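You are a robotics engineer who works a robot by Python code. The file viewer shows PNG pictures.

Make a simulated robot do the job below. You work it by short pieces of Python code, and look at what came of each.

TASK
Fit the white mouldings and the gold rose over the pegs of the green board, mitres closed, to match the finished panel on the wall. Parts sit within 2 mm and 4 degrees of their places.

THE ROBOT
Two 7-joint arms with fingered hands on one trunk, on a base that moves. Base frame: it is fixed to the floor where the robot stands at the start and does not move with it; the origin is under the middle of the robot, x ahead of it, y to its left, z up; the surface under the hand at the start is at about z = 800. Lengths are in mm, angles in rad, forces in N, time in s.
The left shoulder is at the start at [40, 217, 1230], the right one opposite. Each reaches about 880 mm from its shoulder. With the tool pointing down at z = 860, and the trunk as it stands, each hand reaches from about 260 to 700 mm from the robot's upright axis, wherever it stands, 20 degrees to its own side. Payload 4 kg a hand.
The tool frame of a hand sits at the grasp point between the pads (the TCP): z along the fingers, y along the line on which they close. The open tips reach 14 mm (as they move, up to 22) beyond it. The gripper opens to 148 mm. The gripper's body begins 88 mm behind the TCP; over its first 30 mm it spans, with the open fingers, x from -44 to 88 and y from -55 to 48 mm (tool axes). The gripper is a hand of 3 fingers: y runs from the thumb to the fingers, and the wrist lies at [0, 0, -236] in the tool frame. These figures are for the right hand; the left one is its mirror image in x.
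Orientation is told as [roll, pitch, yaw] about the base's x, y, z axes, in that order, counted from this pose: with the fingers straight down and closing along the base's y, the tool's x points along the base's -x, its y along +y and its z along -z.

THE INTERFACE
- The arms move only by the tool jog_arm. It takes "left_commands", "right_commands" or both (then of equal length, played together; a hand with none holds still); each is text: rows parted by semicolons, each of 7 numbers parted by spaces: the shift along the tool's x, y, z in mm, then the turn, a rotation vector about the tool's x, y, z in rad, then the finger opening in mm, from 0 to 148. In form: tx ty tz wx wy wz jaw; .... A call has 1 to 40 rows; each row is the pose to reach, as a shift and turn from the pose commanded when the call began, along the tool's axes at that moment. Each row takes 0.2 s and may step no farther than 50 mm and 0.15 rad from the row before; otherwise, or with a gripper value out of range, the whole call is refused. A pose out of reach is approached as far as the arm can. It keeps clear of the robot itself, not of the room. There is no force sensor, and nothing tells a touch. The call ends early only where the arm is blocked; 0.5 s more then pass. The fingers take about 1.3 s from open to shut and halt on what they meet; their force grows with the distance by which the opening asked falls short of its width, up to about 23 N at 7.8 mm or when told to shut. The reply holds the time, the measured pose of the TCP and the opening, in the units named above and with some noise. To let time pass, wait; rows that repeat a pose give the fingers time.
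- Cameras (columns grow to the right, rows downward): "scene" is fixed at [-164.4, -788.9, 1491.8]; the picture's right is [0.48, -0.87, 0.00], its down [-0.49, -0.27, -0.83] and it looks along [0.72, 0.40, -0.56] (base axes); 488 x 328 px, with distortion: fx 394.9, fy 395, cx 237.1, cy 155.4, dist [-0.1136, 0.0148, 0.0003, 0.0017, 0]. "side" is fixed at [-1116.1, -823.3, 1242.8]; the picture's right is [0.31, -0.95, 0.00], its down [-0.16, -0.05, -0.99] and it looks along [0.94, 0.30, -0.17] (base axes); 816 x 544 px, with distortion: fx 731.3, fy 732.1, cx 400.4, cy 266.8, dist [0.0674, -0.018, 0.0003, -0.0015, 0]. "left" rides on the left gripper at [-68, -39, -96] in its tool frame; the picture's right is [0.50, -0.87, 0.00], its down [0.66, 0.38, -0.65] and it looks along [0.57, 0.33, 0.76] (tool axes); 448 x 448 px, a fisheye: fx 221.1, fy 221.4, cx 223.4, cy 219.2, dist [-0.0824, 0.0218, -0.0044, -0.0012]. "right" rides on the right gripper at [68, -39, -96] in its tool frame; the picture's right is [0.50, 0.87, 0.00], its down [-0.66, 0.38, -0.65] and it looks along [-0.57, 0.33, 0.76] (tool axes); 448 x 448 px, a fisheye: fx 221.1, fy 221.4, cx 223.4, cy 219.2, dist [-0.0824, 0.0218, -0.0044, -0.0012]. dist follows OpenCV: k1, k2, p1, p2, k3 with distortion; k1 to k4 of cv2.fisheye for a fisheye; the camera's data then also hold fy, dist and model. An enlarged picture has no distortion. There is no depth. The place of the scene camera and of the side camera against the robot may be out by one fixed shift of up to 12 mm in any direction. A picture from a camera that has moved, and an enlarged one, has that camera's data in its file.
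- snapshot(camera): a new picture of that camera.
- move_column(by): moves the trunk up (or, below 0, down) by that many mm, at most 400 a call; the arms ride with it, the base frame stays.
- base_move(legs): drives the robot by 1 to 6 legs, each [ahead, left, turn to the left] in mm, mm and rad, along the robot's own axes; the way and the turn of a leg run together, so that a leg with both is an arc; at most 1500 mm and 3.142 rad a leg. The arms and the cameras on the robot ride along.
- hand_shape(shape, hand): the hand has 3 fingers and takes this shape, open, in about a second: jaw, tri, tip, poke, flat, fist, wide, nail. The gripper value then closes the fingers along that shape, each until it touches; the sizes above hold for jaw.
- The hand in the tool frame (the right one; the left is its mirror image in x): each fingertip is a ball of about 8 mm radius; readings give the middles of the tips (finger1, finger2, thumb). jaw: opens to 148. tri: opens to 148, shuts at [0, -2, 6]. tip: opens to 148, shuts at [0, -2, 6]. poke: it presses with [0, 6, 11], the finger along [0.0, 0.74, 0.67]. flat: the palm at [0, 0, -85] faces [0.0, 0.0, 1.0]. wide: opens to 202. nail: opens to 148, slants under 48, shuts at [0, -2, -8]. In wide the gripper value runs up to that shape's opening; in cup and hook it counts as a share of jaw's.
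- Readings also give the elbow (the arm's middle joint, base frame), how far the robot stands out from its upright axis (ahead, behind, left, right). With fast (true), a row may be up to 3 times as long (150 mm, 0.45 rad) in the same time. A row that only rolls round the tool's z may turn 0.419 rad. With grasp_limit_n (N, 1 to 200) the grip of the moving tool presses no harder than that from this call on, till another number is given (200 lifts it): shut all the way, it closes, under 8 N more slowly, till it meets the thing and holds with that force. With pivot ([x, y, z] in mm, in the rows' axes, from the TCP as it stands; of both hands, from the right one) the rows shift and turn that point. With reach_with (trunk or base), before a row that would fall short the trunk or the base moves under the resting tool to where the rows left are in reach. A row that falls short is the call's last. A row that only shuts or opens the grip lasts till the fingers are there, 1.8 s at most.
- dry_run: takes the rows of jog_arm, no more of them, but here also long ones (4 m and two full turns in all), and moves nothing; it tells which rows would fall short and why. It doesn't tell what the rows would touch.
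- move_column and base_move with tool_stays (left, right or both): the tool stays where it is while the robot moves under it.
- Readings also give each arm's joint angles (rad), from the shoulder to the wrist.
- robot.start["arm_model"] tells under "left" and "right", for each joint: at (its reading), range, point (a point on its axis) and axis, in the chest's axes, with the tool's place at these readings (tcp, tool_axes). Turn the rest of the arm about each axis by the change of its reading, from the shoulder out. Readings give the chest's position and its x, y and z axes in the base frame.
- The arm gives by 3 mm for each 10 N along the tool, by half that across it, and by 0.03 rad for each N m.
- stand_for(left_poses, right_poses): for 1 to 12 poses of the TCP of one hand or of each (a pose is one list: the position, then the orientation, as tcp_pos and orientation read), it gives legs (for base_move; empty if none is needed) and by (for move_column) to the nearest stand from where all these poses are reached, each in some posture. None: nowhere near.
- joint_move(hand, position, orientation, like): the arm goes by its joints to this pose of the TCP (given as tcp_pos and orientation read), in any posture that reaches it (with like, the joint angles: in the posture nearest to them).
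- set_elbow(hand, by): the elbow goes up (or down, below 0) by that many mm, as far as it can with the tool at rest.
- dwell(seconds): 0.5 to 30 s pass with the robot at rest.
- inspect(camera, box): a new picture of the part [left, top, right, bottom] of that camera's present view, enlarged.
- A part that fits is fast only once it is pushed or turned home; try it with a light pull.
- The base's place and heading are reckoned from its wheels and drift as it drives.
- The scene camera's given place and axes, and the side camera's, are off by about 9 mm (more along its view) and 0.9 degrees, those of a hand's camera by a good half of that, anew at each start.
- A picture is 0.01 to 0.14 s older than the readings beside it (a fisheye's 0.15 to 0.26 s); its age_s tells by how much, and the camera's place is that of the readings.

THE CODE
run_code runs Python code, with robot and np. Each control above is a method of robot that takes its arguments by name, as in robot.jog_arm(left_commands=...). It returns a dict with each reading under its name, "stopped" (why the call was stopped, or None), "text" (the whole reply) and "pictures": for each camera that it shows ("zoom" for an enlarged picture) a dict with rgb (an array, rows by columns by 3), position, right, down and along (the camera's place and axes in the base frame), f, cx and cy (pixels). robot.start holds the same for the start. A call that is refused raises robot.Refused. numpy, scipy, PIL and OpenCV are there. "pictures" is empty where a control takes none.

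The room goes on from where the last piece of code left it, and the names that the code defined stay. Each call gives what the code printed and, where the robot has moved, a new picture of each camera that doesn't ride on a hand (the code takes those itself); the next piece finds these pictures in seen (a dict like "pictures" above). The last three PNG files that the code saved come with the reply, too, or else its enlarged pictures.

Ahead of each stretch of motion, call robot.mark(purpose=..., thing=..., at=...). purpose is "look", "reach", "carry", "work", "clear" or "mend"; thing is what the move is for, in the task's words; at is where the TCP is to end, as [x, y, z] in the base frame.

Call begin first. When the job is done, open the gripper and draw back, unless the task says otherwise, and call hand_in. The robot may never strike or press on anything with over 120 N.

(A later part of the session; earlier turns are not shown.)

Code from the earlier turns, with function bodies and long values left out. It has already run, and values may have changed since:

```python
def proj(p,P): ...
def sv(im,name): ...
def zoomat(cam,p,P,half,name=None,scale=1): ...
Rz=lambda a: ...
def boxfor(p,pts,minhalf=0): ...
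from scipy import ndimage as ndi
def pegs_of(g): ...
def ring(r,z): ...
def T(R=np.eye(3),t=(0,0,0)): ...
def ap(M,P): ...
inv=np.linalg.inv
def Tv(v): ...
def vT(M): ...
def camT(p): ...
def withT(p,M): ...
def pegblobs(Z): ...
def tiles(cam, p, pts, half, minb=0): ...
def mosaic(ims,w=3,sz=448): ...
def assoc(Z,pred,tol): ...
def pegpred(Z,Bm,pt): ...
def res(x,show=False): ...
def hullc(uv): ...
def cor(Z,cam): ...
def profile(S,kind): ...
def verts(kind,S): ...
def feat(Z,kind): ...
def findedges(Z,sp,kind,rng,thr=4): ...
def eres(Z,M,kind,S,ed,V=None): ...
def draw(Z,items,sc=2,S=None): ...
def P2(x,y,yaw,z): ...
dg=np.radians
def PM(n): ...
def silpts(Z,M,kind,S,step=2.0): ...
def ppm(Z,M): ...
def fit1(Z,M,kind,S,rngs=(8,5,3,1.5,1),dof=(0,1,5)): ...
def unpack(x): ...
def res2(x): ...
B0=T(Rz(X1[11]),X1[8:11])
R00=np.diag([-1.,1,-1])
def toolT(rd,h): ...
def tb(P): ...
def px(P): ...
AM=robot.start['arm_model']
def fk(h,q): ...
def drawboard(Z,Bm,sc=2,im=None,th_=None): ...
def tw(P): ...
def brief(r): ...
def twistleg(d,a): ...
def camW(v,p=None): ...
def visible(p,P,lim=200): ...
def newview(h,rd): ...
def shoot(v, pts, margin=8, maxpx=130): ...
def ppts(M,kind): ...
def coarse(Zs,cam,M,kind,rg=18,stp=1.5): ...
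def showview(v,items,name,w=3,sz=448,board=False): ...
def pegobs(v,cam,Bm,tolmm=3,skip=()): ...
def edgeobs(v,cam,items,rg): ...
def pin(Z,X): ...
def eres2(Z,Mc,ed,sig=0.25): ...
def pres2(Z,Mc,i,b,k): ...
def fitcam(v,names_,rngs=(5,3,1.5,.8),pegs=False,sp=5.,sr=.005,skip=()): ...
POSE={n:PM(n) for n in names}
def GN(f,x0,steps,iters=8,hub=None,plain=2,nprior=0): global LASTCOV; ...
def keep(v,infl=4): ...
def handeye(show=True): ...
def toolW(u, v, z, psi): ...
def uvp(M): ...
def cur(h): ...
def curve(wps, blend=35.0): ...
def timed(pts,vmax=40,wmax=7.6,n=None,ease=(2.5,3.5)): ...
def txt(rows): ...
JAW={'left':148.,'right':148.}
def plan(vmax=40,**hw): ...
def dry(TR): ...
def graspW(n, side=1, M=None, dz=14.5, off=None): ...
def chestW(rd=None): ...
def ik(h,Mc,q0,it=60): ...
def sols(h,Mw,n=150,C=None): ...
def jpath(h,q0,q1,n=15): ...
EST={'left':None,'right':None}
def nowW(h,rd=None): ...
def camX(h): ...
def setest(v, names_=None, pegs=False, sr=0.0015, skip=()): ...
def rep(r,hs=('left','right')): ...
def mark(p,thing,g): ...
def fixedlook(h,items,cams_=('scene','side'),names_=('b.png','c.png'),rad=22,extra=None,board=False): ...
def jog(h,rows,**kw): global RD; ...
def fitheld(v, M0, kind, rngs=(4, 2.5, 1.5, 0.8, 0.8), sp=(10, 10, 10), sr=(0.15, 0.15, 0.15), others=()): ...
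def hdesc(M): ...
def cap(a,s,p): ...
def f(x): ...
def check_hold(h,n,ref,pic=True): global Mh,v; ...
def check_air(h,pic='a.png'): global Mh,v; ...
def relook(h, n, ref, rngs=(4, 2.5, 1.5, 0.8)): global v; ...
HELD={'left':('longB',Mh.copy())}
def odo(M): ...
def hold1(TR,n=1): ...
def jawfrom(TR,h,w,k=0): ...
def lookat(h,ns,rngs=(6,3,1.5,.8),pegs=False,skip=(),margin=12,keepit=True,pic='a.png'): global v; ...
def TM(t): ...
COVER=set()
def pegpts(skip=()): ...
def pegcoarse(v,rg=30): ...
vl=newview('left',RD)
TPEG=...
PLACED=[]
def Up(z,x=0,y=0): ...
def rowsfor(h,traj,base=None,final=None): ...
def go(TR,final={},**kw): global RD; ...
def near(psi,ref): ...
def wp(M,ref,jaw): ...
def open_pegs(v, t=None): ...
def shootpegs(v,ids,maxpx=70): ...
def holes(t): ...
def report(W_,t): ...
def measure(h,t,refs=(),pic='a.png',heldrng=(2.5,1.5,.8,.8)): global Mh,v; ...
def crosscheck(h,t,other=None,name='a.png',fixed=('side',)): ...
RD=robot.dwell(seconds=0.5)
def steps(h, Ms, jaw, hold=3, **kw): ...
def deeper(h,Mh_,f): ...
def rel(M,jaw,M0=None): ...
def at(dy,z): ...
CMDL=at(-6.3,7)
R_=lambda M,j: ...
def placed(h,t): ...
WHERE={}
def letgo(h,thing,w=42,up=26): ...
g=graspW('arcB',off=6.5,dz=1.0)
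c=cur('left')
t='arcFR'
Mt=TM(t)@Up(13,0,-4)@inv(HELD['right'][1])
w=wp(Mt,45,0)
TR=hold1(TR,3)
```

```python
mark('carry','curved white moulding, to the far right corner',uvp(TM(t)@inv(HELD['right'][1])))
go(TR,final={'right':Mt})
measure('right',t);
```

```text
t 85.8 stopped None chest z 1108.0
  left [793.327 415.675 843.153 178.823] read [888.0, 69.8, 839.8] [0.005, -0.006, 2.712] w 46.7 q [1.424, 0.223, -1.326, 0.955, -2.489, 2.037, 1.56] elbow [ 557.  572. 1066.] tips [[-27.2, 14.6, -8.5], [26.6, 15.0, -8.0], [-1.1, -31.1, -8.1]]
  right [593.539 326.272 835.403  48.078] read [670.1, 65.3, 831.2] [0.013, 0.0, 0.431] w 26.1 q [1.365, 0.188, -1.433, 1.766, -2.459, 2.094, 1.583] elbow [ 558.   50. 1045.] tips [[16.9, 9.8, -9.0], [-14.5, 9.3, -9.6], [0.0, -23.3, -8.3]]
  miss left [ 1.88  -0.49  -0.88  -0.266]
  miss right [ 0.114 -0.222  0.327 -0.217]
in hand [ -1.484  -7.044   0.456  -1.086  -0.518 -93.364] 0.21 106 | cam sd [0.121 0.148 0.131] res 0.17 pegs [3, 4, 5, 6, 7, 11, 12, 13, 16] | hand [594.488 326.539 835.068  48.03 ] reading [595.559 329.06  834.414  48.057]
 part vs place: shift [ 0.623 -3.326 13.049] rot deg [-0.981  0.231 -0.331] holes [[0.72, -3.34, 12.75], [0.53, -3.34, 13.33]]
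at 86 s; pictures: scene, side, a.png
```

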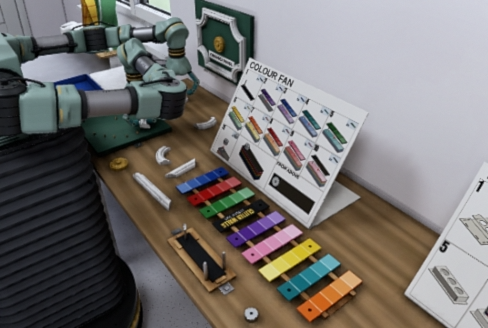

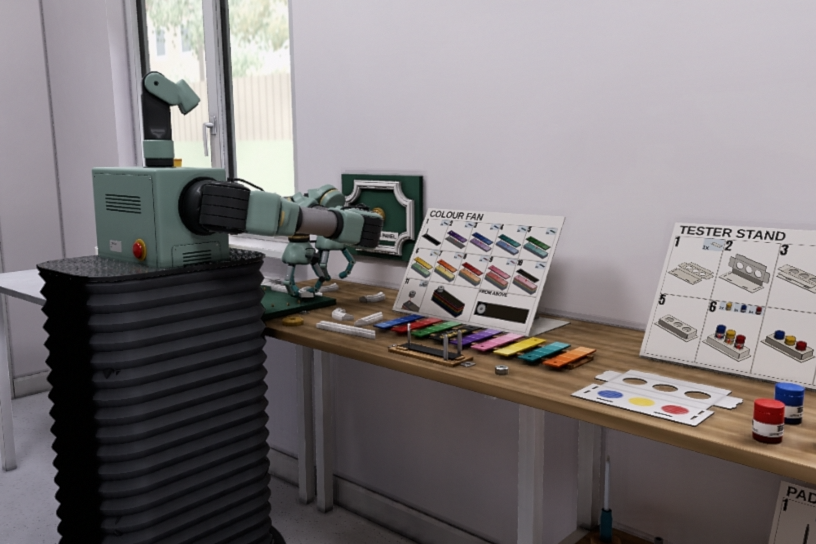

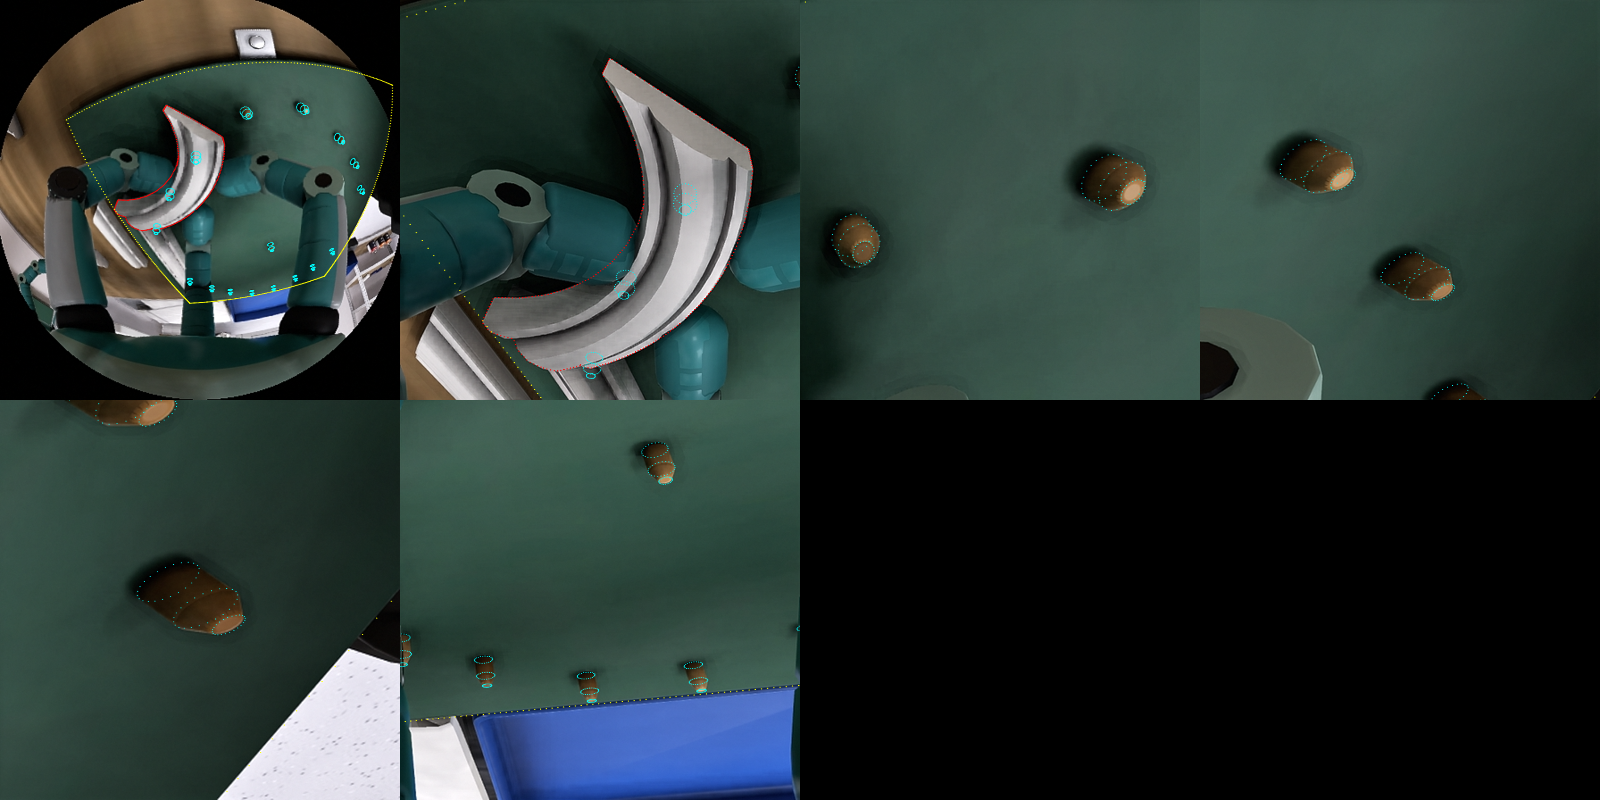

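```python
out=crosscheck('right',t,None,'b.png',('side','scene'))
Mh=HELD['right'][1]
steps('right',[TM(t)@Up(z,0,y)@inv(Mh) for z,y in((12,-2),(10.6,-.6),(10,-.1))],0)
measure('right',t,pic=None);
```

```text
t 87.1 stopped None chest z 1108.0
  right [595.723 329.254 831.275  48.603] read [672.3, 67.3, 827.4] [0.005, -0.017, 0.441] w 26.1 q [1.358, 0.187, -1.436, 1.773, -2.475, 2.079, 1.587] elbow [ 559.   53. 1038.] tips [[16.9, 9.8, -9.0], [-14.5, 9.3, -9.6], [0.0, -23.3, -8.3]]
in hand [ -1.503  -7.049   0.441  -1.055  -0.488 -93.373] 0.2 107 | cam sd [0.113 0.145 0.126] res 0.16 pegs [3, 4, 5, 6, 7, 11, 12, 13, 16] | hand [596.108 329.067 831.687  48.538] reading [596.785 331.769 830.614  48.63 ]
 part vs place: shift [-0.028 -0.303  9.758] rot deg [ 0.091 -0.065  0.163] holes [[-0.08, -0.3, 9.79], [0.02, -0.3, 9.73]]
at 87 s; pictures: scene, side, b.png
```

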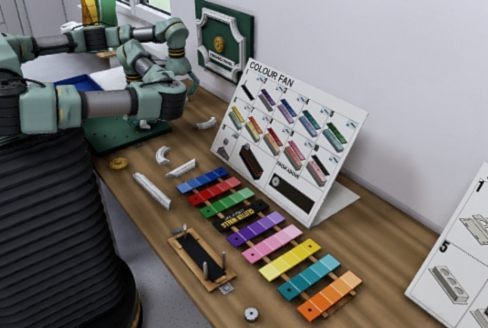

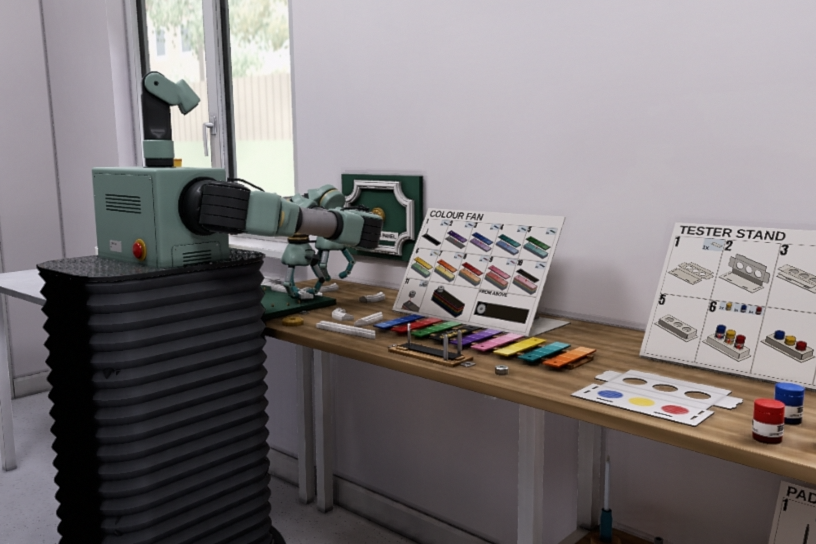

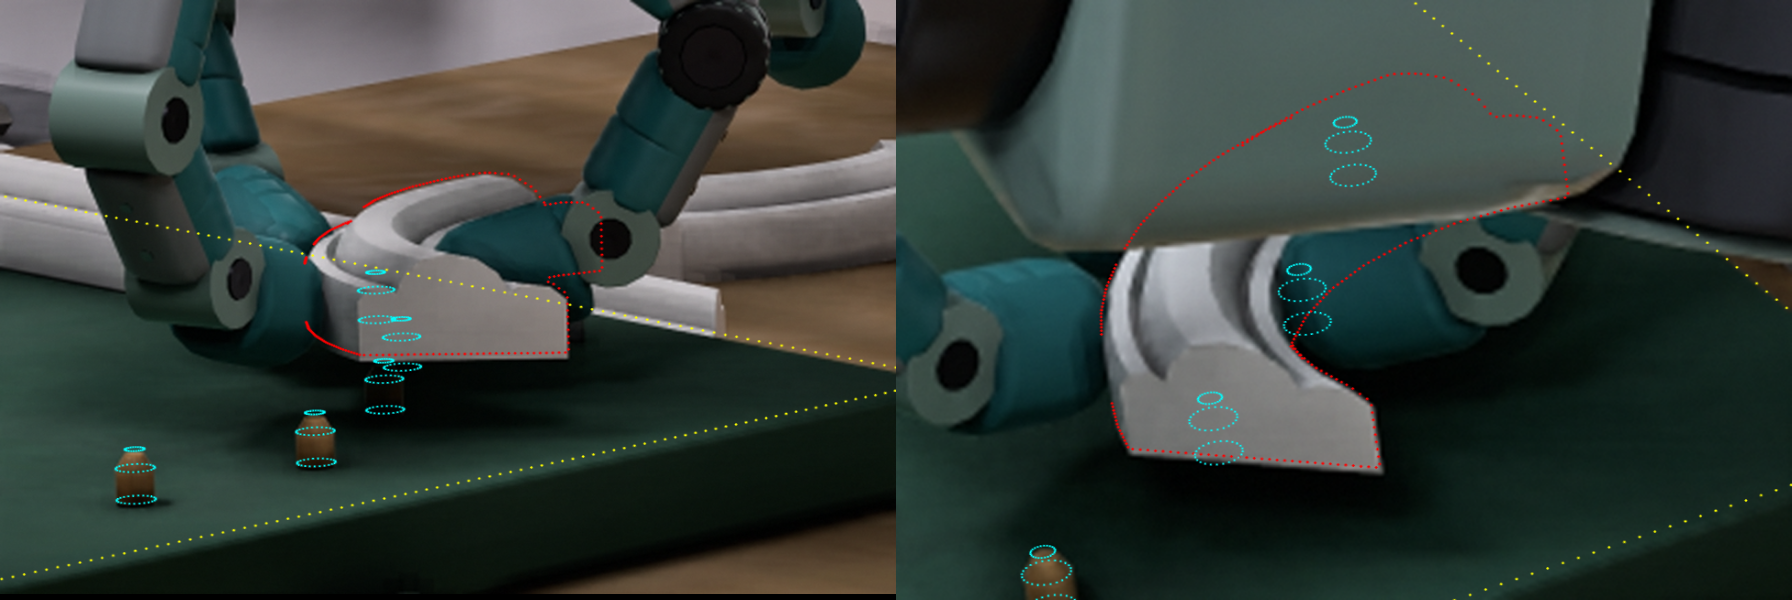

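```python
def seat(h,t,thing,zs=(8.3,6.3,4,1.8,-0.3),xy=(0,0),refs=(),pic=None):
    Mh=HELD[h][1]; mark('work',thing,uvp(TM(t)@inv(Mh)))
    steps(h,[TM(t)@Up(z,*xy)@inv(Mh) for z in zs],0)
    return measure(h,t,refs,pic=pic)
seat('right',t,'curved white moulding, down over its pegs',xy=(0,-.15))
out=crosscheck('right',t,None,'b.png',('side','scene'))
```

```text
t 88.8 stopped None chest z 1108.0
  right [595.872 328.665 822.085  48.538] read [671.9, 67.0, 817.8] [0.005, -0.017, 0.441] w 26.2 q [1.34, 0.187, -1.445, 1.766, -2.485, 2.063, 1.59] elbow [ 558.   50. 1034.] tips [[16.9, 9.8, -9.0], [-14.5, 9.3, -9.6], [0.0, -23.3, -8.3]]
in hand [ -1.628  -7.06    0.544  -0.232  -1.058 -93.384] 0.33 96 | cam sd [0.112 0.135 0.124] res 0.15 pegs [3, 4, 5, 6, 7, 11, 12, 13, 16] | hand [596.233 329.741 822.195  48.515] reading [596.537 331.335 821.014  48.63 ]
 part vs place: shift [-0.413  0.386  0.162] rot deg [ 0.859 -0.628  0.123] holes [[-0.45, 0.39, 0.45], [-0.38, 0.39, -0.06]]
at 89 s; pictures: scene, side, b.png
```

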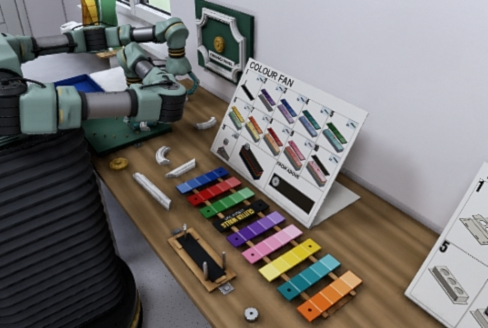

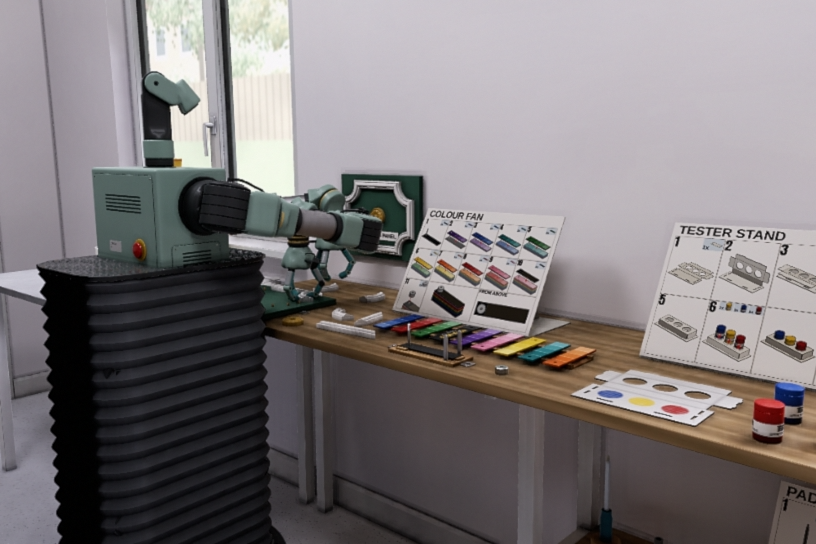

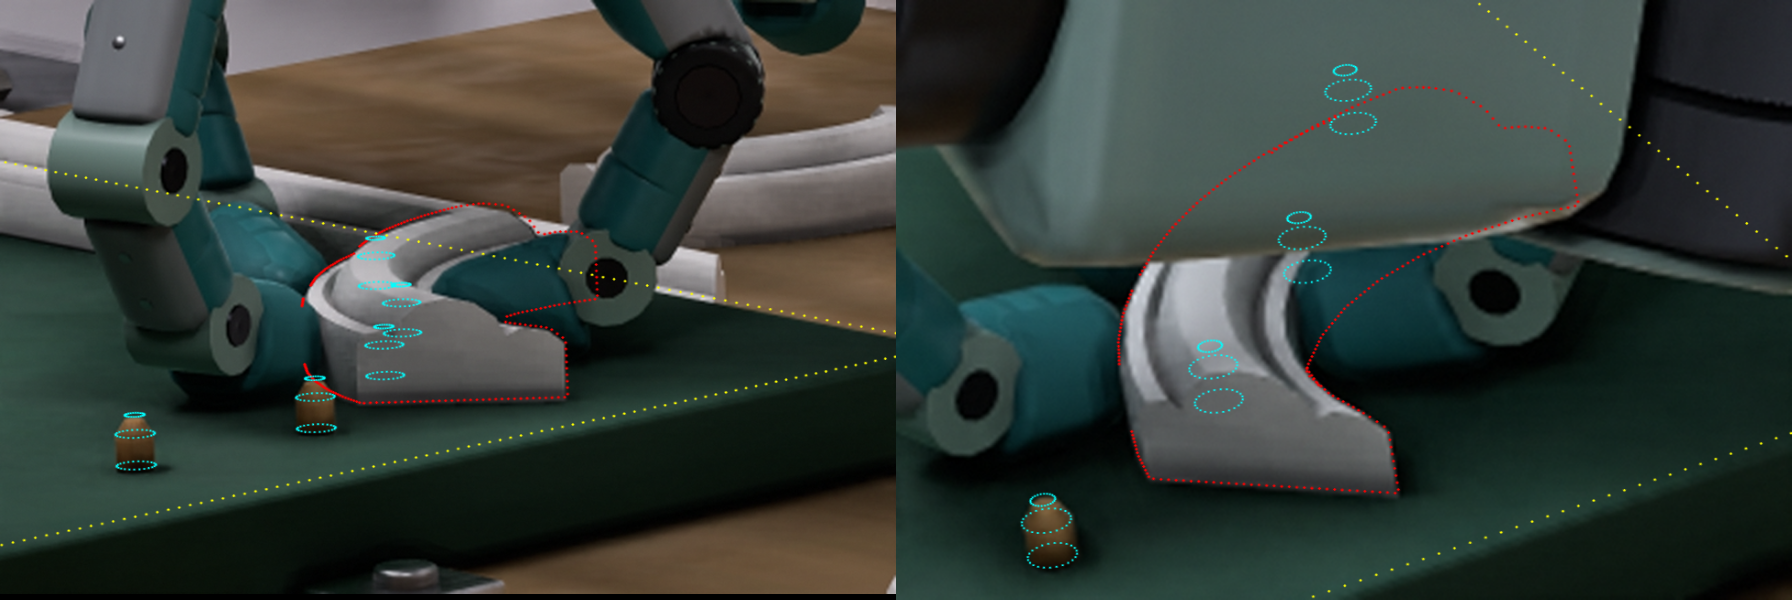

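```python
C=chestW()
def family(h,M,q0=None):
    out=[]; q0=np.array(RD[h+'_joint angles']) if q0 is None else q0
    rg=AM[h]['range'][6]; AM[h]['range'][6]=[-9,9]
    for q3 in(-1.0,-1.4,-1.8):
        s=q0.copy(); s[2]=q3; s[0]=1.35+(-q3-1.4)*.6; c=uvp(C@fk(h,s)[0]); want=uvp(M)
        best=None
        for k in np.arange(-3,3.1,1):
            s2=s.copy(); s2[6]=k; q,ok=ik(h,inv(C)@M,s2)
            if ok and (best is None or abs(q[2]-q3)<abs(best[2]-q3)): best=q
        if best is not None: best[6]=(best[6]+np.pi)%(2*np.pi)-np.pi; out.append((round(best[6],2),np.round(tb(ap(C,fk(h,best)[1][3]))).astype(int).tolist()))
    AM[h]['range'][6]=rg; return out
def toolat(M,side=1,off=7,z=1): return M@T(Rz(dg(90*side))@R00,[-off*side,0,z])
for h in('left','right'):
    for t_,sd_ in(('arcFL',1),('arcNL',1),('arcNR',1),('longNear',1),('longNear',-1),('shortL',-1),('shortR',-1)):
        M=toolat(TM(t_),sd_); print(h,t_,sd_,np.round(uvp(M)),family(h,M))
    for n_,sd_ in(('arcC',1),('arcA',1),('longA',1),('longA',-1),('shortA',-1),('shortB',-1)):
        M=toolat(POSE[n_],sd_); print(h,'  pick',n_,sd_,np.round(uvp(M)),family(h,M))
```

```text
left arcFL 1 [598. 518. 822. 135.] [(np.float64(0.96), [456, 744, 976]), (np.float64(1.36), [468, 765, 1060]), (np.float64(1.54), [477, 759, 1129])]
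left arcNL 1 [ 485.  518.  822. -135.] [(np.float64(2.84), [422, 776, 971]), (np.float64(-3.11), [435, 792, 1040]), (np.float64(-2.88), [449, 789, 1115])]
left arcNR 1 [485. 331. 822. -45.] [(np.float64(-1.51), [527, 591, 966]), (np.float64(-1.32), [538, 598, 996]), (np.float64(-0.91), [557, 595, 1112])]
left longNear 1 [450. 424. 822. -90.] []
left longNear -1 [436. 424. 822.  90.] []
left shortL -1 [541. 566. 822.   0.] [(np.float64(-1.32), [403, 798, 985]), (np.float64(-1.05), [411, 813, 1044]), (np.float64(-0.85), [421, 813, 1110])]
left shortR -1 [541. 282. 822. 180.] [(np.float64(2.29), [538, 549, 976]), (np.float64(2.49), [549, 557, 1010]), (np.float64(2.87), [563, 552, 1128])]
left   pick arcC 1 [782. 208. 804. 181.] []
left   pick arcA 1 [557. 146. 804.  64.] [(np.float64(0.26), [526, 418, 985]), (np.float64(0.42), [537, 423, 1011]), (np.float64(0.7), [550, 420, 1094])]
left   pick longA 1 [482.  11. 804. -86.] []
left   pick longA -1 [468.  10. 804.  94.] []
left   pick shortA -1 [586.  51. 804.  10.] []
left   pick shortB -1 [692. 397. 804.  90.] [(np.float64(0.18), [528, 616, 982]), (np.float64(0.47), [541, 632, 1042]), (np.float64(0.64), [548, 629, 1100])]
right arcFL 1 [598. 518. 822. 135.] [(np.float64(-0.1), [523, 249, 1034]), (np.float64(-0.04), [526, 248, 1046]), (np.float64(0.16), [532, 251, 1109])]
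right arcNL 1 [ 485.  518.  822. -135.] [(np.float64(-1.45), [512, 247, 994]), (np.float64(-1.45), [512, 247, 994]), (np.float64(-0.96), [531, 252, 1131])]
right arcNR 1 [485. 331. 822. -45.] [(np.float64(-3.02), [540, 71, 970]), (np.float64(-2.81), [552, 65, 1003]), (np.float64(-2.38), [568, 76, 1136])]
right longNear 1 [450. 424. 822. -90.] [(np.float64(-2.1), [533, 170, 976]), (np.float64(-2.1), [533, 170, 976]), (np.float64(-1.5), [558, 177, 1133])]
right longNear -1 [436. 424. 822.  90.] [(np.float64(1.09), [531, 175, 975]), (np.float64(1.09), [531, 175, 975]), (np.float64(1.67), [557, 181, 1125])]
right shortL -1 [541. 566. 822.   0.] []
right shortR -1 [541. 282. 822. 180.] [(np.float64(-0.89), [533, 16, 972]), (np.float64(-0.65), [546, 6, 1012]), (np.float64(-0.28), [561, 12, 1128])]
right   pick arcC 1 [782. 208. 804. 181.] [(np.float64(-1.64), [553, 52, 1009]), (np.float64(-1.43), [560, 38, 1049]), (np.float64(-1.32), [565, 39, 1088])]
right   pick arcA 1 [557. 146. 804.  64.] [(np.float64(0.87), [472, -108, 959]), (np.float64(1.17), [485, -123, 1014]), (np.float64(1.41), [500, -124, 1087])]
right   pick longA 1 [482.  11. 804. -86.] [(np.float64(-2.79), [346, -231, 1004]), (np.float64(-2.57), [359, -239, 1063]), (np.float64(-2.48), [367, -238, 1094])]
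right   pick longA -1 [468.  10. 804.  94.] [(np.float64(0.35), [336, -234, 1001]), (np.float64(0.58), [350, -243, 1061]), (np.float64(0.68), [358, -242, 1089])]
right   pick shortA -1 [586.  51. 804.  10.] [(np.float64(1.58), [425, -168, 975]), (np.float64(1.86), [435, -184, 1036]), (np.float64(2.07), [448, -183, 1105])]
right   pick shortB -1 [692. 397. 804.  90.] [(np.float64(0.35), [545, 162, 1003]), (np.float64(0.56), [558, 152, 1046]), (np.float64(0.69), [563, 154, 1087])]
at 89 s; pictures: none, as the robot has not moved
```

```python
def letgo(h,thing,w=42):
    mark('clear',thing,cur(h)+[0,0,30,0]); jog(h,[[0,0,-0.6,0,0,0,w]])
def pad(TR,h,tr):
    n=len(list(TR.values())[0]); TR=dict(TR)
    if len(tr)>n: TR=hold1(TR,len(tr)-n); n=len(tr)
    TR[h]=np.vstack([tr]+[tr[-1:]]*(n-len(tr))); return TR
def descent(h,g,w=46,vmax=11): return plan(vmax=vmax,**{h:[[g[0],g[1],g[2]+24,g[3],w],[*g,w]]})[h]
lookat('left',['arcB','shortB'],keepit=False,pic='a.png')
placed('right','arcFR'); letgo('right','curved white moulding')
gB=graspW('arcB',off=6.5,dz=1.0); gB[3]=near(gB[3],179); gC=graspW('arcC',off=6.5,dz=1.0); gC[3]=near(gC[3],180); c=cur('right')
TR=plan(vmax=30,right=[[c[0],c[1],c[2]+44,c[3],42],[690,238,872,115,46],[gC[0],gC[1],gC[2]+70,gC[3],46],[gC[0],gC[1],gC[2]+40,gC[3],46]]); TR['right'][:,4]=[42]*4+[46]*(len(TR['right'])-4)
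TR=pad(hold1(TR,2),'left',descent('left',gB)); dry(TR)
mark('reach','curved white mouldings behind the board',gB); go(TR)
lookat('left',['arcB'],keepit=False,pic='b.png'); print(gB); lookat('right',['arcC'],keepit=False,pic='c.png'); print(gC)
```

```text
hand [795.07  416.164 843.26  178.709] reading [793.717 419.559 842.914 178.749] res 0.28 (231, 0)
t 89.9 stopped None chest z 1108.0
  right [596.154 329.924 822.296  48.515] read [671.9, 67.2, 817.9] [0.005, -0.017, 0.441] w 45.8 q [1.342, 0.185, -1.445, 1.766, -2.485, 2.065, 1.59] elbow [ 558.   50. 1034.] tips [[24.2, 13.5, -9.1], [-23.7, 14.0, -9.2], [-0.1, -29.3, -7.8]]
24 rows: every row is in reach
left fingertips at the last pose, as now bent (base frame): [[853.0, 68.0, 808.0], [903.0, 46.0, 809.0], [897.0, 99.0, 809.0]]
right fingertips at the last pose, as now bent (base frame): [[811.0, -141.0, 848.0], [767.0, -123.0, 848.0], [806.0, -91.0, 847.0]]
t 94.8 stopped None chest z 1105.8
  right [783.348 206.223 842.675 180.526] read [795.1, -120.3, 838.5] [0.008, -0.005, 2.745] w 46.9 q [1.616, 0.229, -1.789, 1.03, -1.95, 1.707, -1.307] elbow [ 565.   38. 1120.] tips [[25.8, 15.1, -7.8], [-27.9, 16.8, -8.1], [-0.2, -31.0, -8.1]]
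  left [791.532 414.603 802.757 179.339] read [884.0, 69.9, 799.2] [-0.003, -0.002, 2.723] w 46.7 q [1.356, 0.223, -1.321, 0.963, -2.51, 1.97, 1.609] elbow [ 553.  575. 1039.] tips [[-27.2, 14.6, -8.5], [26.6, 15.0, -8.0], [-1.1, -31.1, -8.1]]
  miss right [ 0.905 -1.948 -1.359 -0.134]
  miss left [ 0.085 -1.562 -1.276  0.251]
hand [791.82  415.502 803.742 179.203] reading [790.098 418.105 802.414 179.379] res 0.17 (98, 0)
[791.447 416.164 804.033 179.088]
hand [782.287 204.629 843.221 180.631] reading [783.91  208.245 841.714 180.639] res 0.23 (95, 0)
[782.443 208.171 804.033 180.66 ]
at 95 s; pictures: scene, side, a.png, b.png, c.png
```

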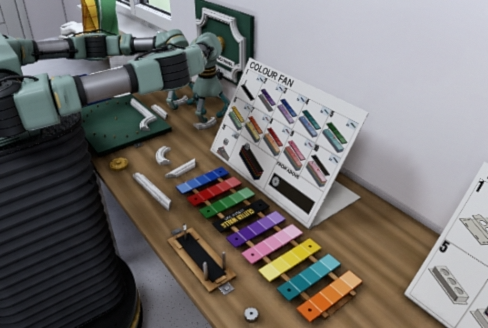

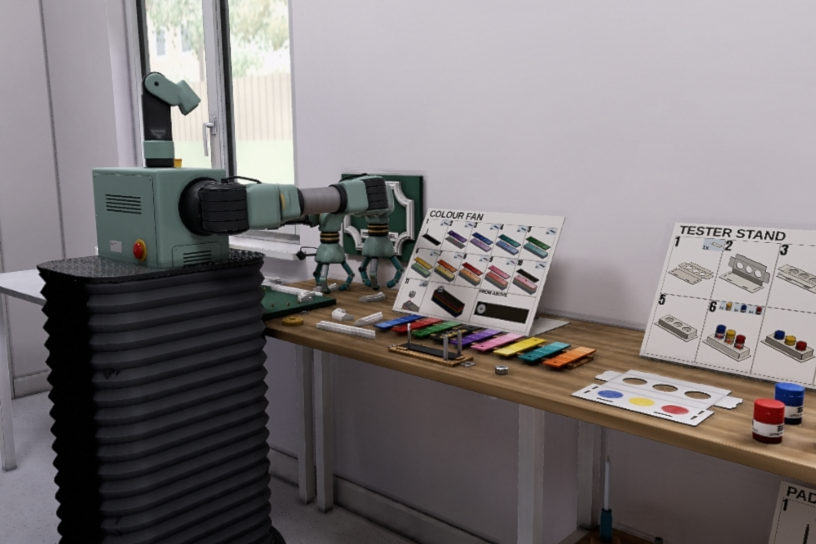

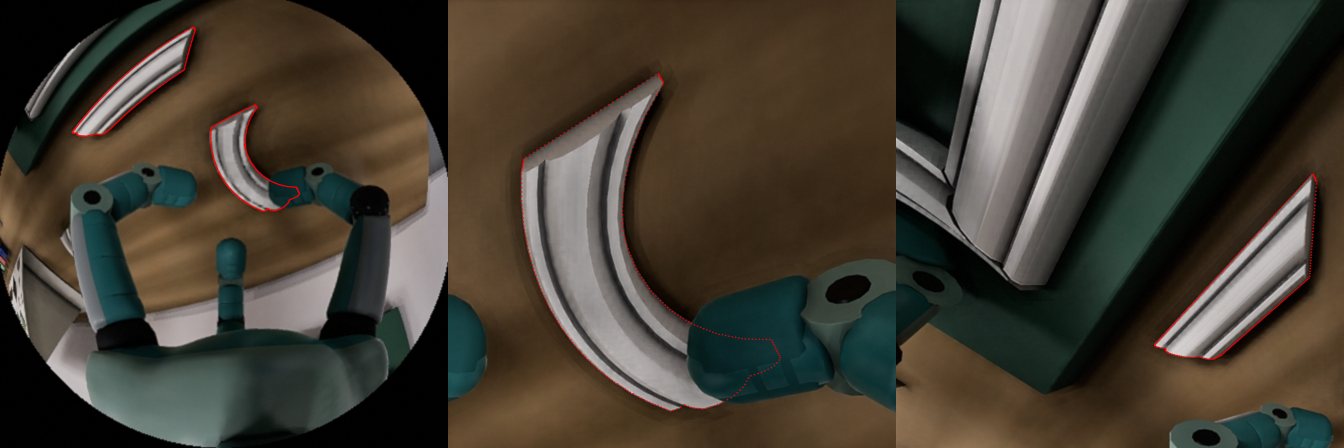

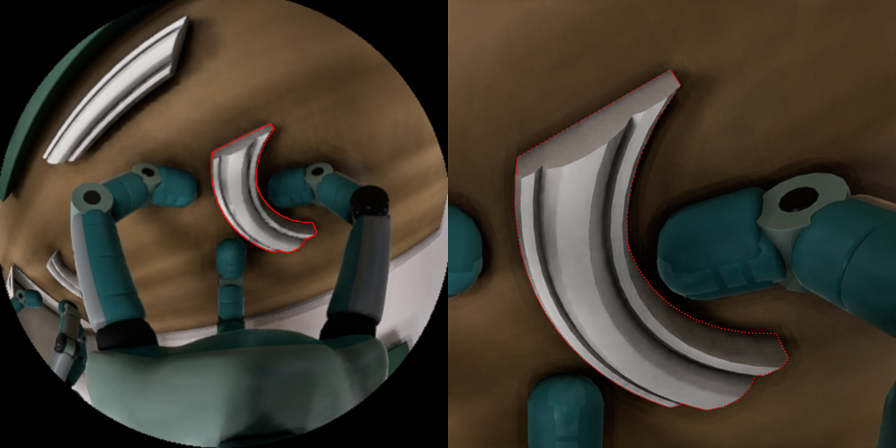

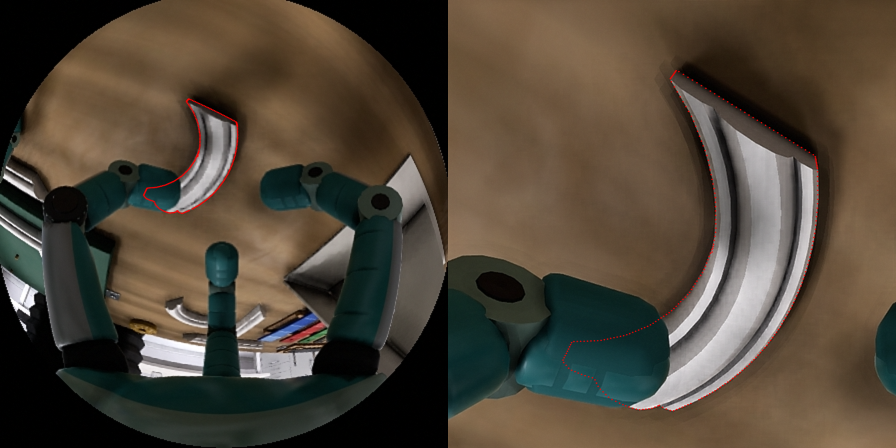

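```python
def jog2(rows,**kw):
    global RD
    old=RD; r=robot.jog_arm(**{h+'_commands':txt(np.array(x,float)) for h,x in rows.items()},**kw); RD=r
    for h,x in rows.items():
        JAW[h]=x[-1][6]
        if EST[h] is not None: EST[h]=EST[h]@inv(toolT(old,h))@toolT(r,h)
    rep(r,list(rows)); return r
LIFT=[[0,0,0,0,0,0,0]]+[[0,0,-z,0,0,0,0] for z in(3,9,17,25,31,33,33,33)]
gC=graspW('arcC',off=6.5,dz=0.8); gC[3]=near(gC[3],180)
mark('reach','curved white moulding by the colour fan card',gC); go(hold1({'right':descent('right',gC)},2))
lookat('right',['arcC'],rngs=(3,1.5,.8),keepit=False,pic=None); print(gC)
if np.linalg.norm(cur('right')[:2]-gC[:2])<2.5 and cur('right')[2]<gC[2]+1.2:
    HELD['left']=('arcB',inv(nowW('left'))@POSE['arcB']); HELD['right']=('arcC',inv(nowW('right'))@POSE['arcC'])
    mark('carry','two curved white mouldings',cur('left')+[0,0,33,0]); jog2({'left':LIFT,'right':LIFT},grasp_limit_n=5)
    check_air('left','a.png'); check_air('right','b.png')
```

```text
t 96.7 stopped None chest z 1105.8
  right [781.924 209.808 805.335 180.63 ] read [796.8, -115.5, 800.6] [0.0, 0.0, 2.745] w 47.6 q [1.546, 0.216, -1.787, 1.011, -1.967, 1.635, -1.274] elbow [ 566.   41. 1097.] tips [[25.8, 15.1, -7.8], [-27.9, 16.8, -8.1], [-0.2, -31.0, -8.1]]
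  miss right [-0.52   1.637  1.501 -0.03 ]
hand [782.023 208.752 803.61  180.64 ] reading [783.567 213.326 803.814 180.639] res 0.23 (113, 0)
[782.443 208.171 803.833 180.66 ]
t 100.1 stopped None chest z 1105.8
  left [793.755 418.294 836.243 179.088] read [886.8, 71.8, 831.8] [-0.003, -0.002, 2.721] w 24.4 q [1.415, 0.232, -1.333, 0.979, -2.491, 2.025, 1.593] elbow [ 557.  579. 1061.] tips [[-15.3, 9.7, -8.2], [15.4, 9.6, -8.9], [0.3, -22.7, -7.2]]
  right [781.936 208.412 835.909 180.641] read [796.6, -115.7, 832.9] [0.0, -0.002, 2.745] w 25.3 q [1.606, 0.227, -1.789, 1.037, -1.948, 1.684, -1.286] elbow [ 564.   36. 1120.] tips [[16.3, 10.4, -9.3], [-14.8, 9.1, -9.3], [0.0, -23.5, -8.3]]
in hand [ -0.017  -6.42    0.516   0.091  -0.568 -89.228] was [ -0.368  -7.155   0.731  -0.076   0.18  -90.114] 0.29 114
in hand [  0.958  -6.809   0.077   0.12   -0.458 -90.052] was [  0.411  -5.913   0.59   -0.028   0.136 -89.98 ] 0.28 96
at 100 s; pictures: scene, side, a.png, b.png
```

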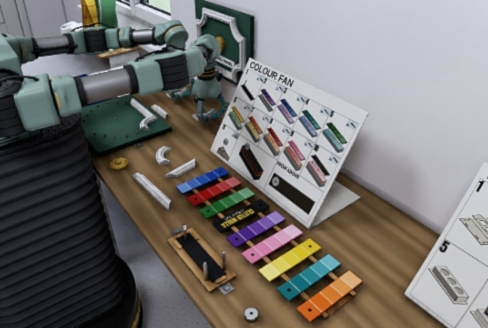

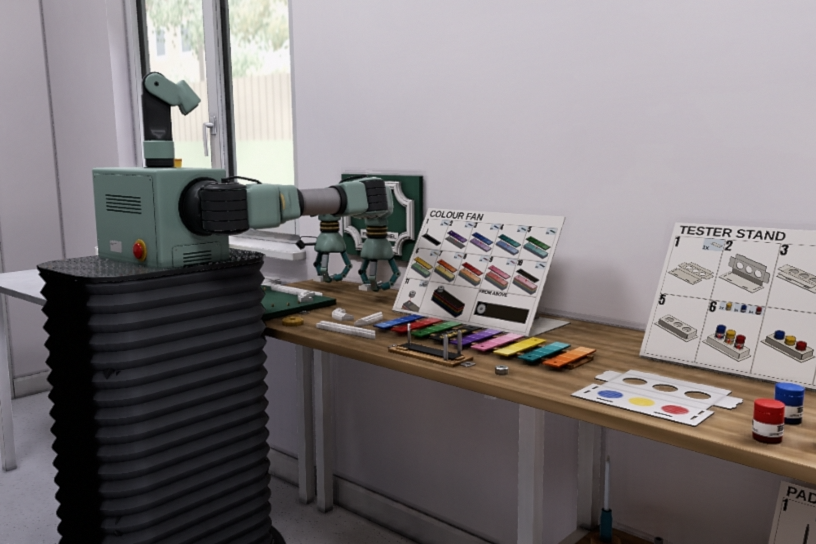

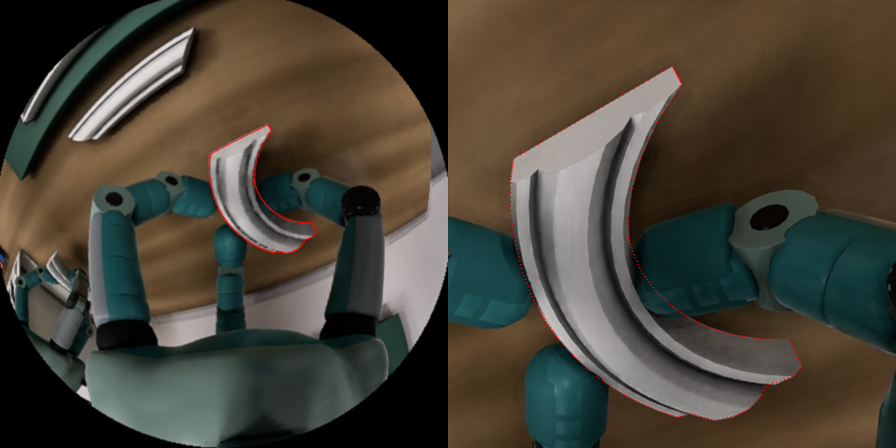

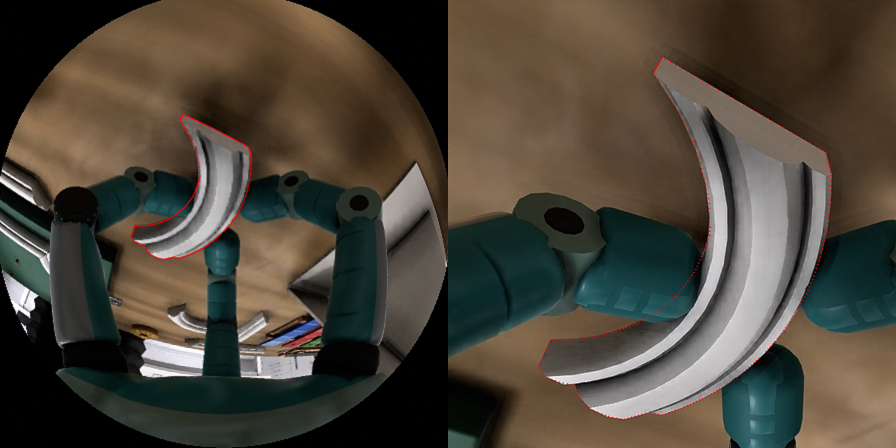

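```python
Ml=TM('arcFL')@Up(13,0,4)@inv(HELD['left'][1]); Mr=TM('arcNR')@Up(13)@inv(HELD['right'][1]); wl=wp(Ml,135,0); wr=wp(Mr,315,0); cl=cur('left'); cr=cur('right')
TR=hold1(plan(vmax=28,left=[[cl[0]-25,cl[1]+14,870,cl[3]-5,0],[wl[0],wl[1],868,wl[3],0],wl],right=[[cr[0]-40,cr[1]+10,870,cr[3]+16,0],[wr[0],wr[1],866,wr[3],0],wr]),3)
r=dry(TR)
if 'every row' in r['text']:
    mark('carry','two curved white mouldings, to their corners',uvp(TM('arcFL')@inv(HELD['left'][1]))); go(TR,final={'left':Ml,'right':Mr})
    measure('left','arcFL',pic='a.png'); measure('right','arcNR',pic='b.png')
```

```text
25 rows: every row is in reach
left fingertips at the last pose, as now bent (base frame): [[727.0, 254.0, 839.0], [738.0, 226.0, 840.0], [763.0, 252.0, 839.0]]
right fingertips at the last pose, as now bent (base frame): [[575.0, 132.0, 840.0], [586.0, 103.0, 840.0], [551.0, 105.0, 839.0]]
t 105.9 stopped None chest z 1108.7
  left [592.497 518.878 835.821 134.512] read [741.4, 243.5, 831.5] [0.011, 0.004, 1.943] w 24.4 q [1.339, 0.826, -1.396, 2.056, -2.37, 2.009, 1.314] elbow [ 460.  767. 1056.] tips [[-15.9, 8.7, -7.8], [15.4, 9.6, -8.9], [0.3, -22.7, -7.2]]
  right [485.186 330.006 834.252 314.781] read [572.4, 113.6, 830.8] [0.008, 0.003, -1.197] w 25.3 q [1.714, 0.106, -1.866, 2.121, -2.035, 1.489, -2.346] elbow [ 566.   81. 1158.] tips [[16.3, 10.4, -9.3], [-14.8, 9.1, -9.3], [0.0, -23.5, -8.3]]
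  miss left [-2.714 -2.069  0.765  0.283]
  miss right [-0.328  0.135 -0.353 -0.272]
in hand [ -0.141  -6.524   0.355   0.329  -0.876 -89.468] 0.23 93 | cam sd [0.162 0.159 0.166] res 0.3 pegs [3, 8, 9, 10, 11, 12, 16] | hand [590.778 518.265 835.122 134.596] reading [590.348 520.924 834.714 134.688]
 part vs place: shift [-4.926  5.402 13.211] rot deg [ 0.183 -0.173  0.128] holes [[-4.96, 5.41, 13.27], [-4.89, 5.41, 13.17]]
in hand [  1.121  -6.914  -0.153  -0.093  -0.405 -90.145] 0.24 109 | cam sd [0.725 0.955 0.464] res 0.06 pegs [3, 7] | hand [486.378 332.565 834.349 314.88 ] reading [486.715 334.658 834.014 -45.22 ]
 part vs place: shift [-2.412 -1.476 12.965] rot deg [-0.371  0.151 -0.265] holes [[-2.33, -1.49, 12.85], [-2.49, -1.49, 13.07]]
at 106 s; pictures: scene, side, a.png, b.png
```

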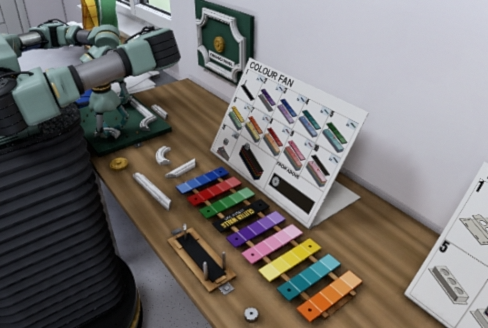

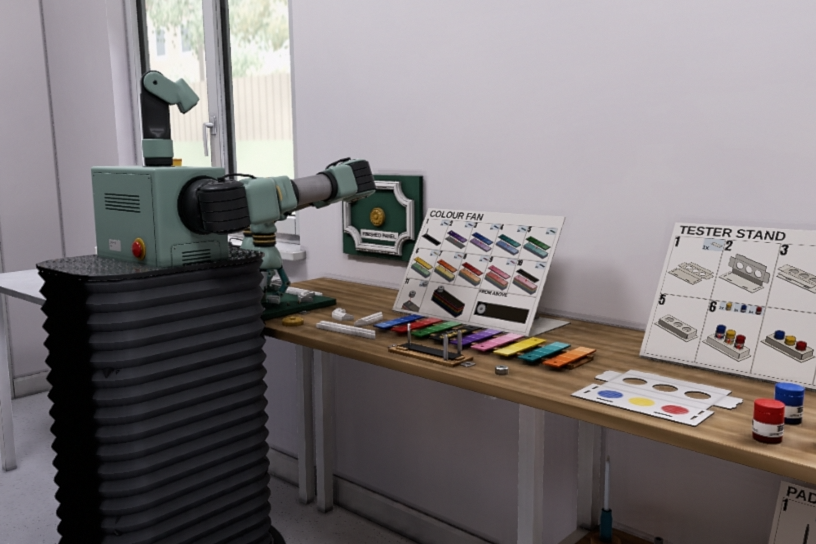

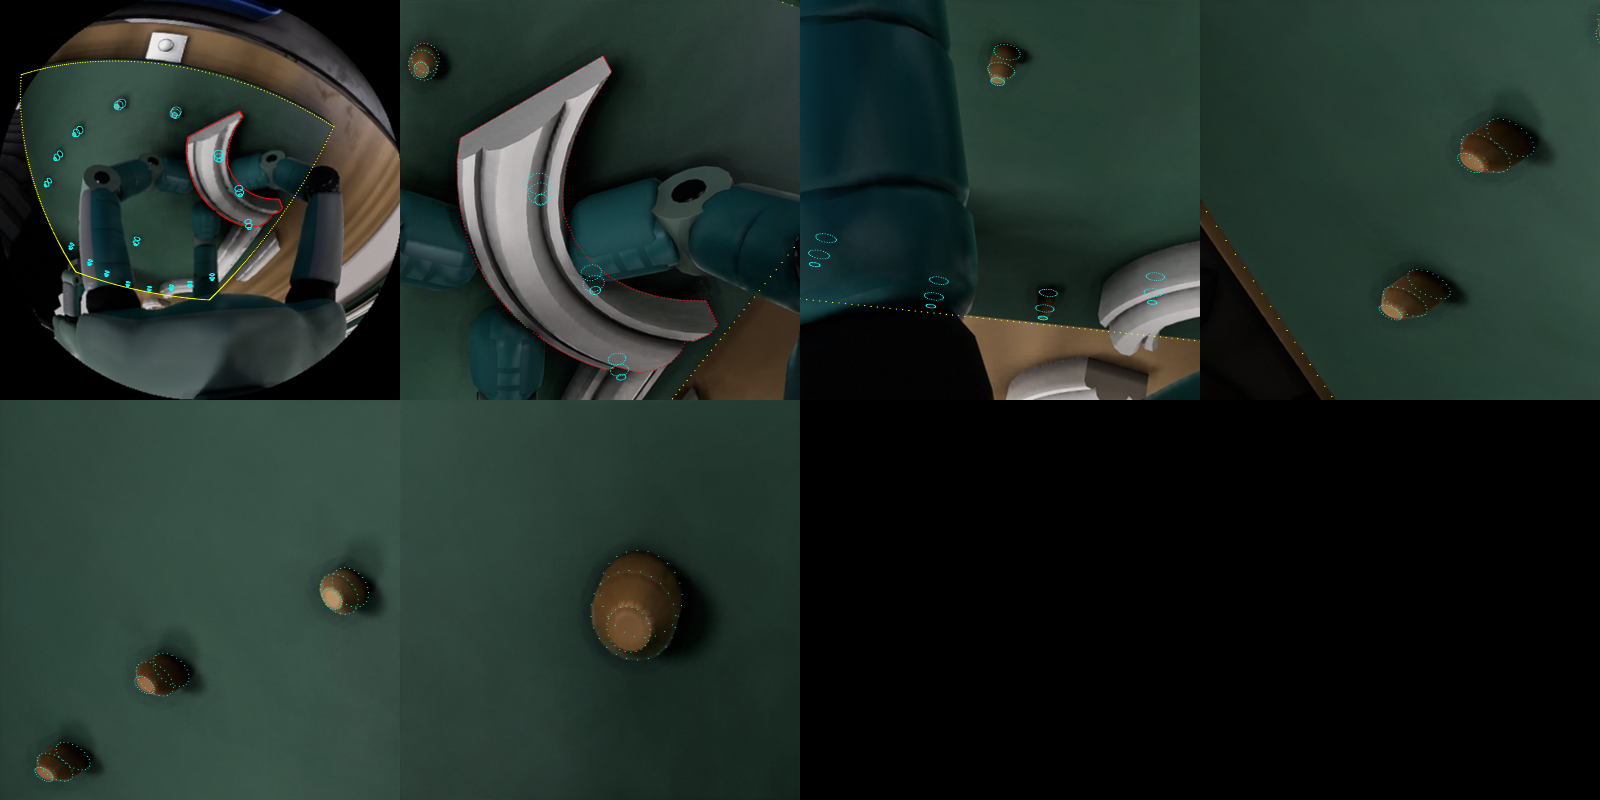

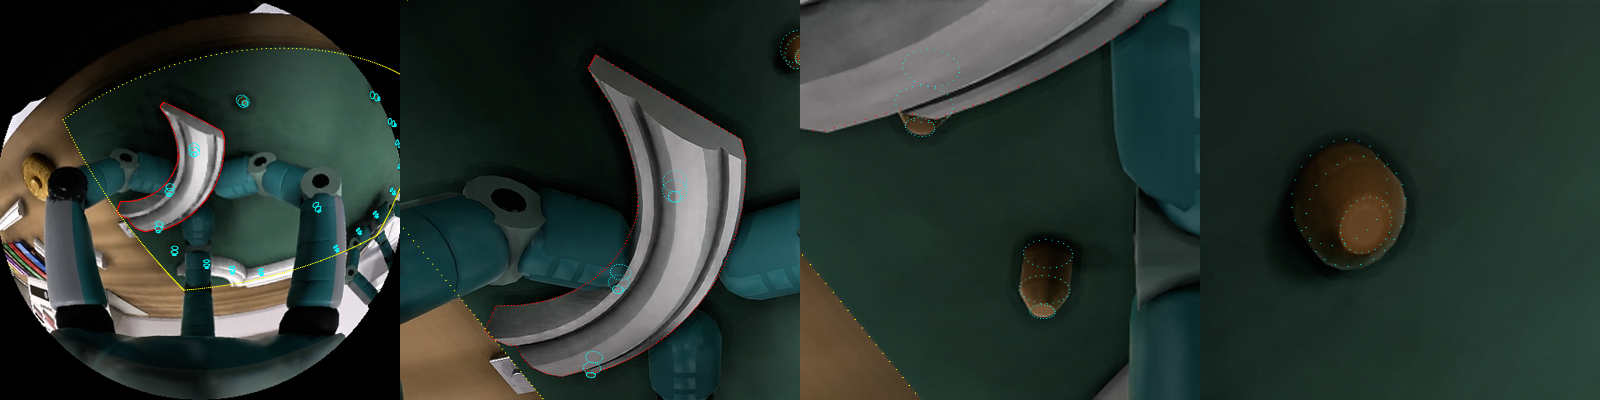

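```python
BE=[127.5,164.5,2.0]
EDG=[(0,1),(0,-1),(1,1),(1,-1)]
def edgeline(cam,ax,sg,be,s):
    o=ap(inv(B0),cam[:3,3]); c=np.array([be[ax]-be[2],-be[2]]); oo=np.array([sg*o[ax],o[2]]); d=c-oo; L=np.linalg.norm(d); d/=L; n=np.array([-d[1],d[0]]); q=c+be[2]*n
    P=np.zeros((len(s),3)); P[:,ax]=sg*q[0]; P[:,1-ax]=s; P[:,2]=q[1]; return P,oo[0]<be[ax]-4
def boardobs(v,cam,rg):
    out=[]
    for Z in v['Z']:
        Zq=withT(Z,cam); im=Z['rgb'].astype(np.float32); f=im[...,1]-im[...,0]
        for ax,sg in EDG:
            s=np.arange(-BE[1-ax]+8,BE[1-ax]-8,4.); P,ok=edgeline(cam,ax,sg,BE,s)
            if not ok: continue
            Pi=P.copy(); Pi[:,ax]-=sg*1; p=proj(Zq,ap(B0,P)); pi_=proj(Zq,ap(B0,Pi)); Pt=P.copy(); Pt[:,1-ax]+=1; tg=proj(Zq,ap(B0,Pt))-p
            m=(p>12).all(1)&(p<436).all(1)
            if m.sum()<3: continue
            p,tg,s,pi_=p[m],tg[m],s[m],pi_[m]; tg/=np.linalg.norm(tg,axis=1,keepdims=True); n=np.stack([tg[:,1],-tg[:,0]],-1); n*=np.sign(((p-pi_)*n).sum(1))[:,None]
            k=Z['f']/((ap(B0,P[m])-cam[:3,3])@cam[:3,2]); R=max(3,rg*np.median(k)); u=np.arange(-R-3,R+3.01,.25); q=p[:,None]+u[None,:,None]*n[:,None]
            smp=lambda a:sum(ndi.map_coordinates(a,[(q+j*tg[:,None])[...,1],(q+j*tg[:,None])[...,0]],order=1,mode='nearest') for j in(-2,-1,0,1,2))/5
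            val=smp(f); g=-ndi.gaussian_filter1d(val,4,axis=1,order=1)*4; g[:,:12]=0; g[:,-12:]=0; j=g.argmax(1); j=np.clip(j,12,len(u)-13); ar=np.arange(len(j))
            gb=smp(im[...,1]-im[...,2]); good=(g[ar,j]>2.5)&(val[ar,j-12]>5)&(val[ar,j+12]<-3)&(gb[ar,j-12]>1.5)
            if good.sum()>=3: out.append((Z,ax,sg,s[good],(p+u[j][:,None]*n)[good],n[good],k[good]))
    return out
def bres(cam,o,be):
    Z,ax,sg,s,e,n,k=o; P,_=edgeline(cam,ax,sg,be,s); return ((pin(Z,ap(inv(cam)@B0,P))-e)*n).sum(1)/np.maximum(.5*k,1.0)
def shootedges(v):
    pts=[]
    for ax,sg in EDG:
        P,ok=edgeline(v['cam'],ax,sg,BE,np.linspace(-BE[1-ax]+10,BE[1-ax]-10,16))
        if ok: pts.append(ap(B0,P))
    pts=np.vstack(pts); p=withT(v['full'],v['cam']); uv=proj(p,pts); m=visible(p,pts,195)&(uv[:,1]<320)&~((uv[:,1]>175)&((abs(uv[:,0]-100)<38)|(abs(uv[:,0]-350)<38)))
    return shoot(v,pts[m],8,130)
CAL=[]
w=newview('left',RD); w['cam']=EST['left']@camX('left'); shootpegs(w,open_pegs(w)); shootedges(w); print(fitcam(w,[],rngs=(1.5,.8),pegs=True,sp=5,sr=.006,skip=COVER)); CAL=[w,vl]
for it in range(2):
    obs=[(u['cam'],o) for u in CAL for o in boardobs(u,u['cam'],2.5)]
    x,sd,r=GN(lambda x:np.r_[np.concatenate([bres(c,o,x) for c,o in obs]),(x[2]-2)/1],BE,[.02]*3,hub=1.5,plain=1); BE=list(x); print(x,sd)
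for c,o in obs: r=bres(c,o,BE)*np.maximum(.5*o[6],1)/o[6]; print(o[1],o[2],len(r),np.round(np.median(r),2),np.round(r.std(),2))
```

```text
(array([0.171, 0.189, 0.184, 0.001, 0.001, 0.001]), np.float64(0.3743904681185444), 0, 8)
[128.193 165.268   2.539] [0.204 0.133 0.334]
[128.119 165.234   2.438] [0.226 0.144 0.364]
1 -1 16 0.35 0.04
0 -1 9 -0.06 0.02
0 -1 18 -0.09 0.01
0 -1 16 -0.04 0.02
0 1 23 -0.0 0.03
0 1 4 -0.29 0.01
0 1 38 0.04 0.08
0 -1 3 0.3 0.0
1 1 41 0.03 0.15
0 -1 18 0.2 0.04
0 -1 17 0.04 0.03
0 -1 9 -0.13 0.02
1 -1 24 -0.13 0.04
at 106 s; pictures: 492_zoom.png, 493_zoom.png, 494_zoom.png
```

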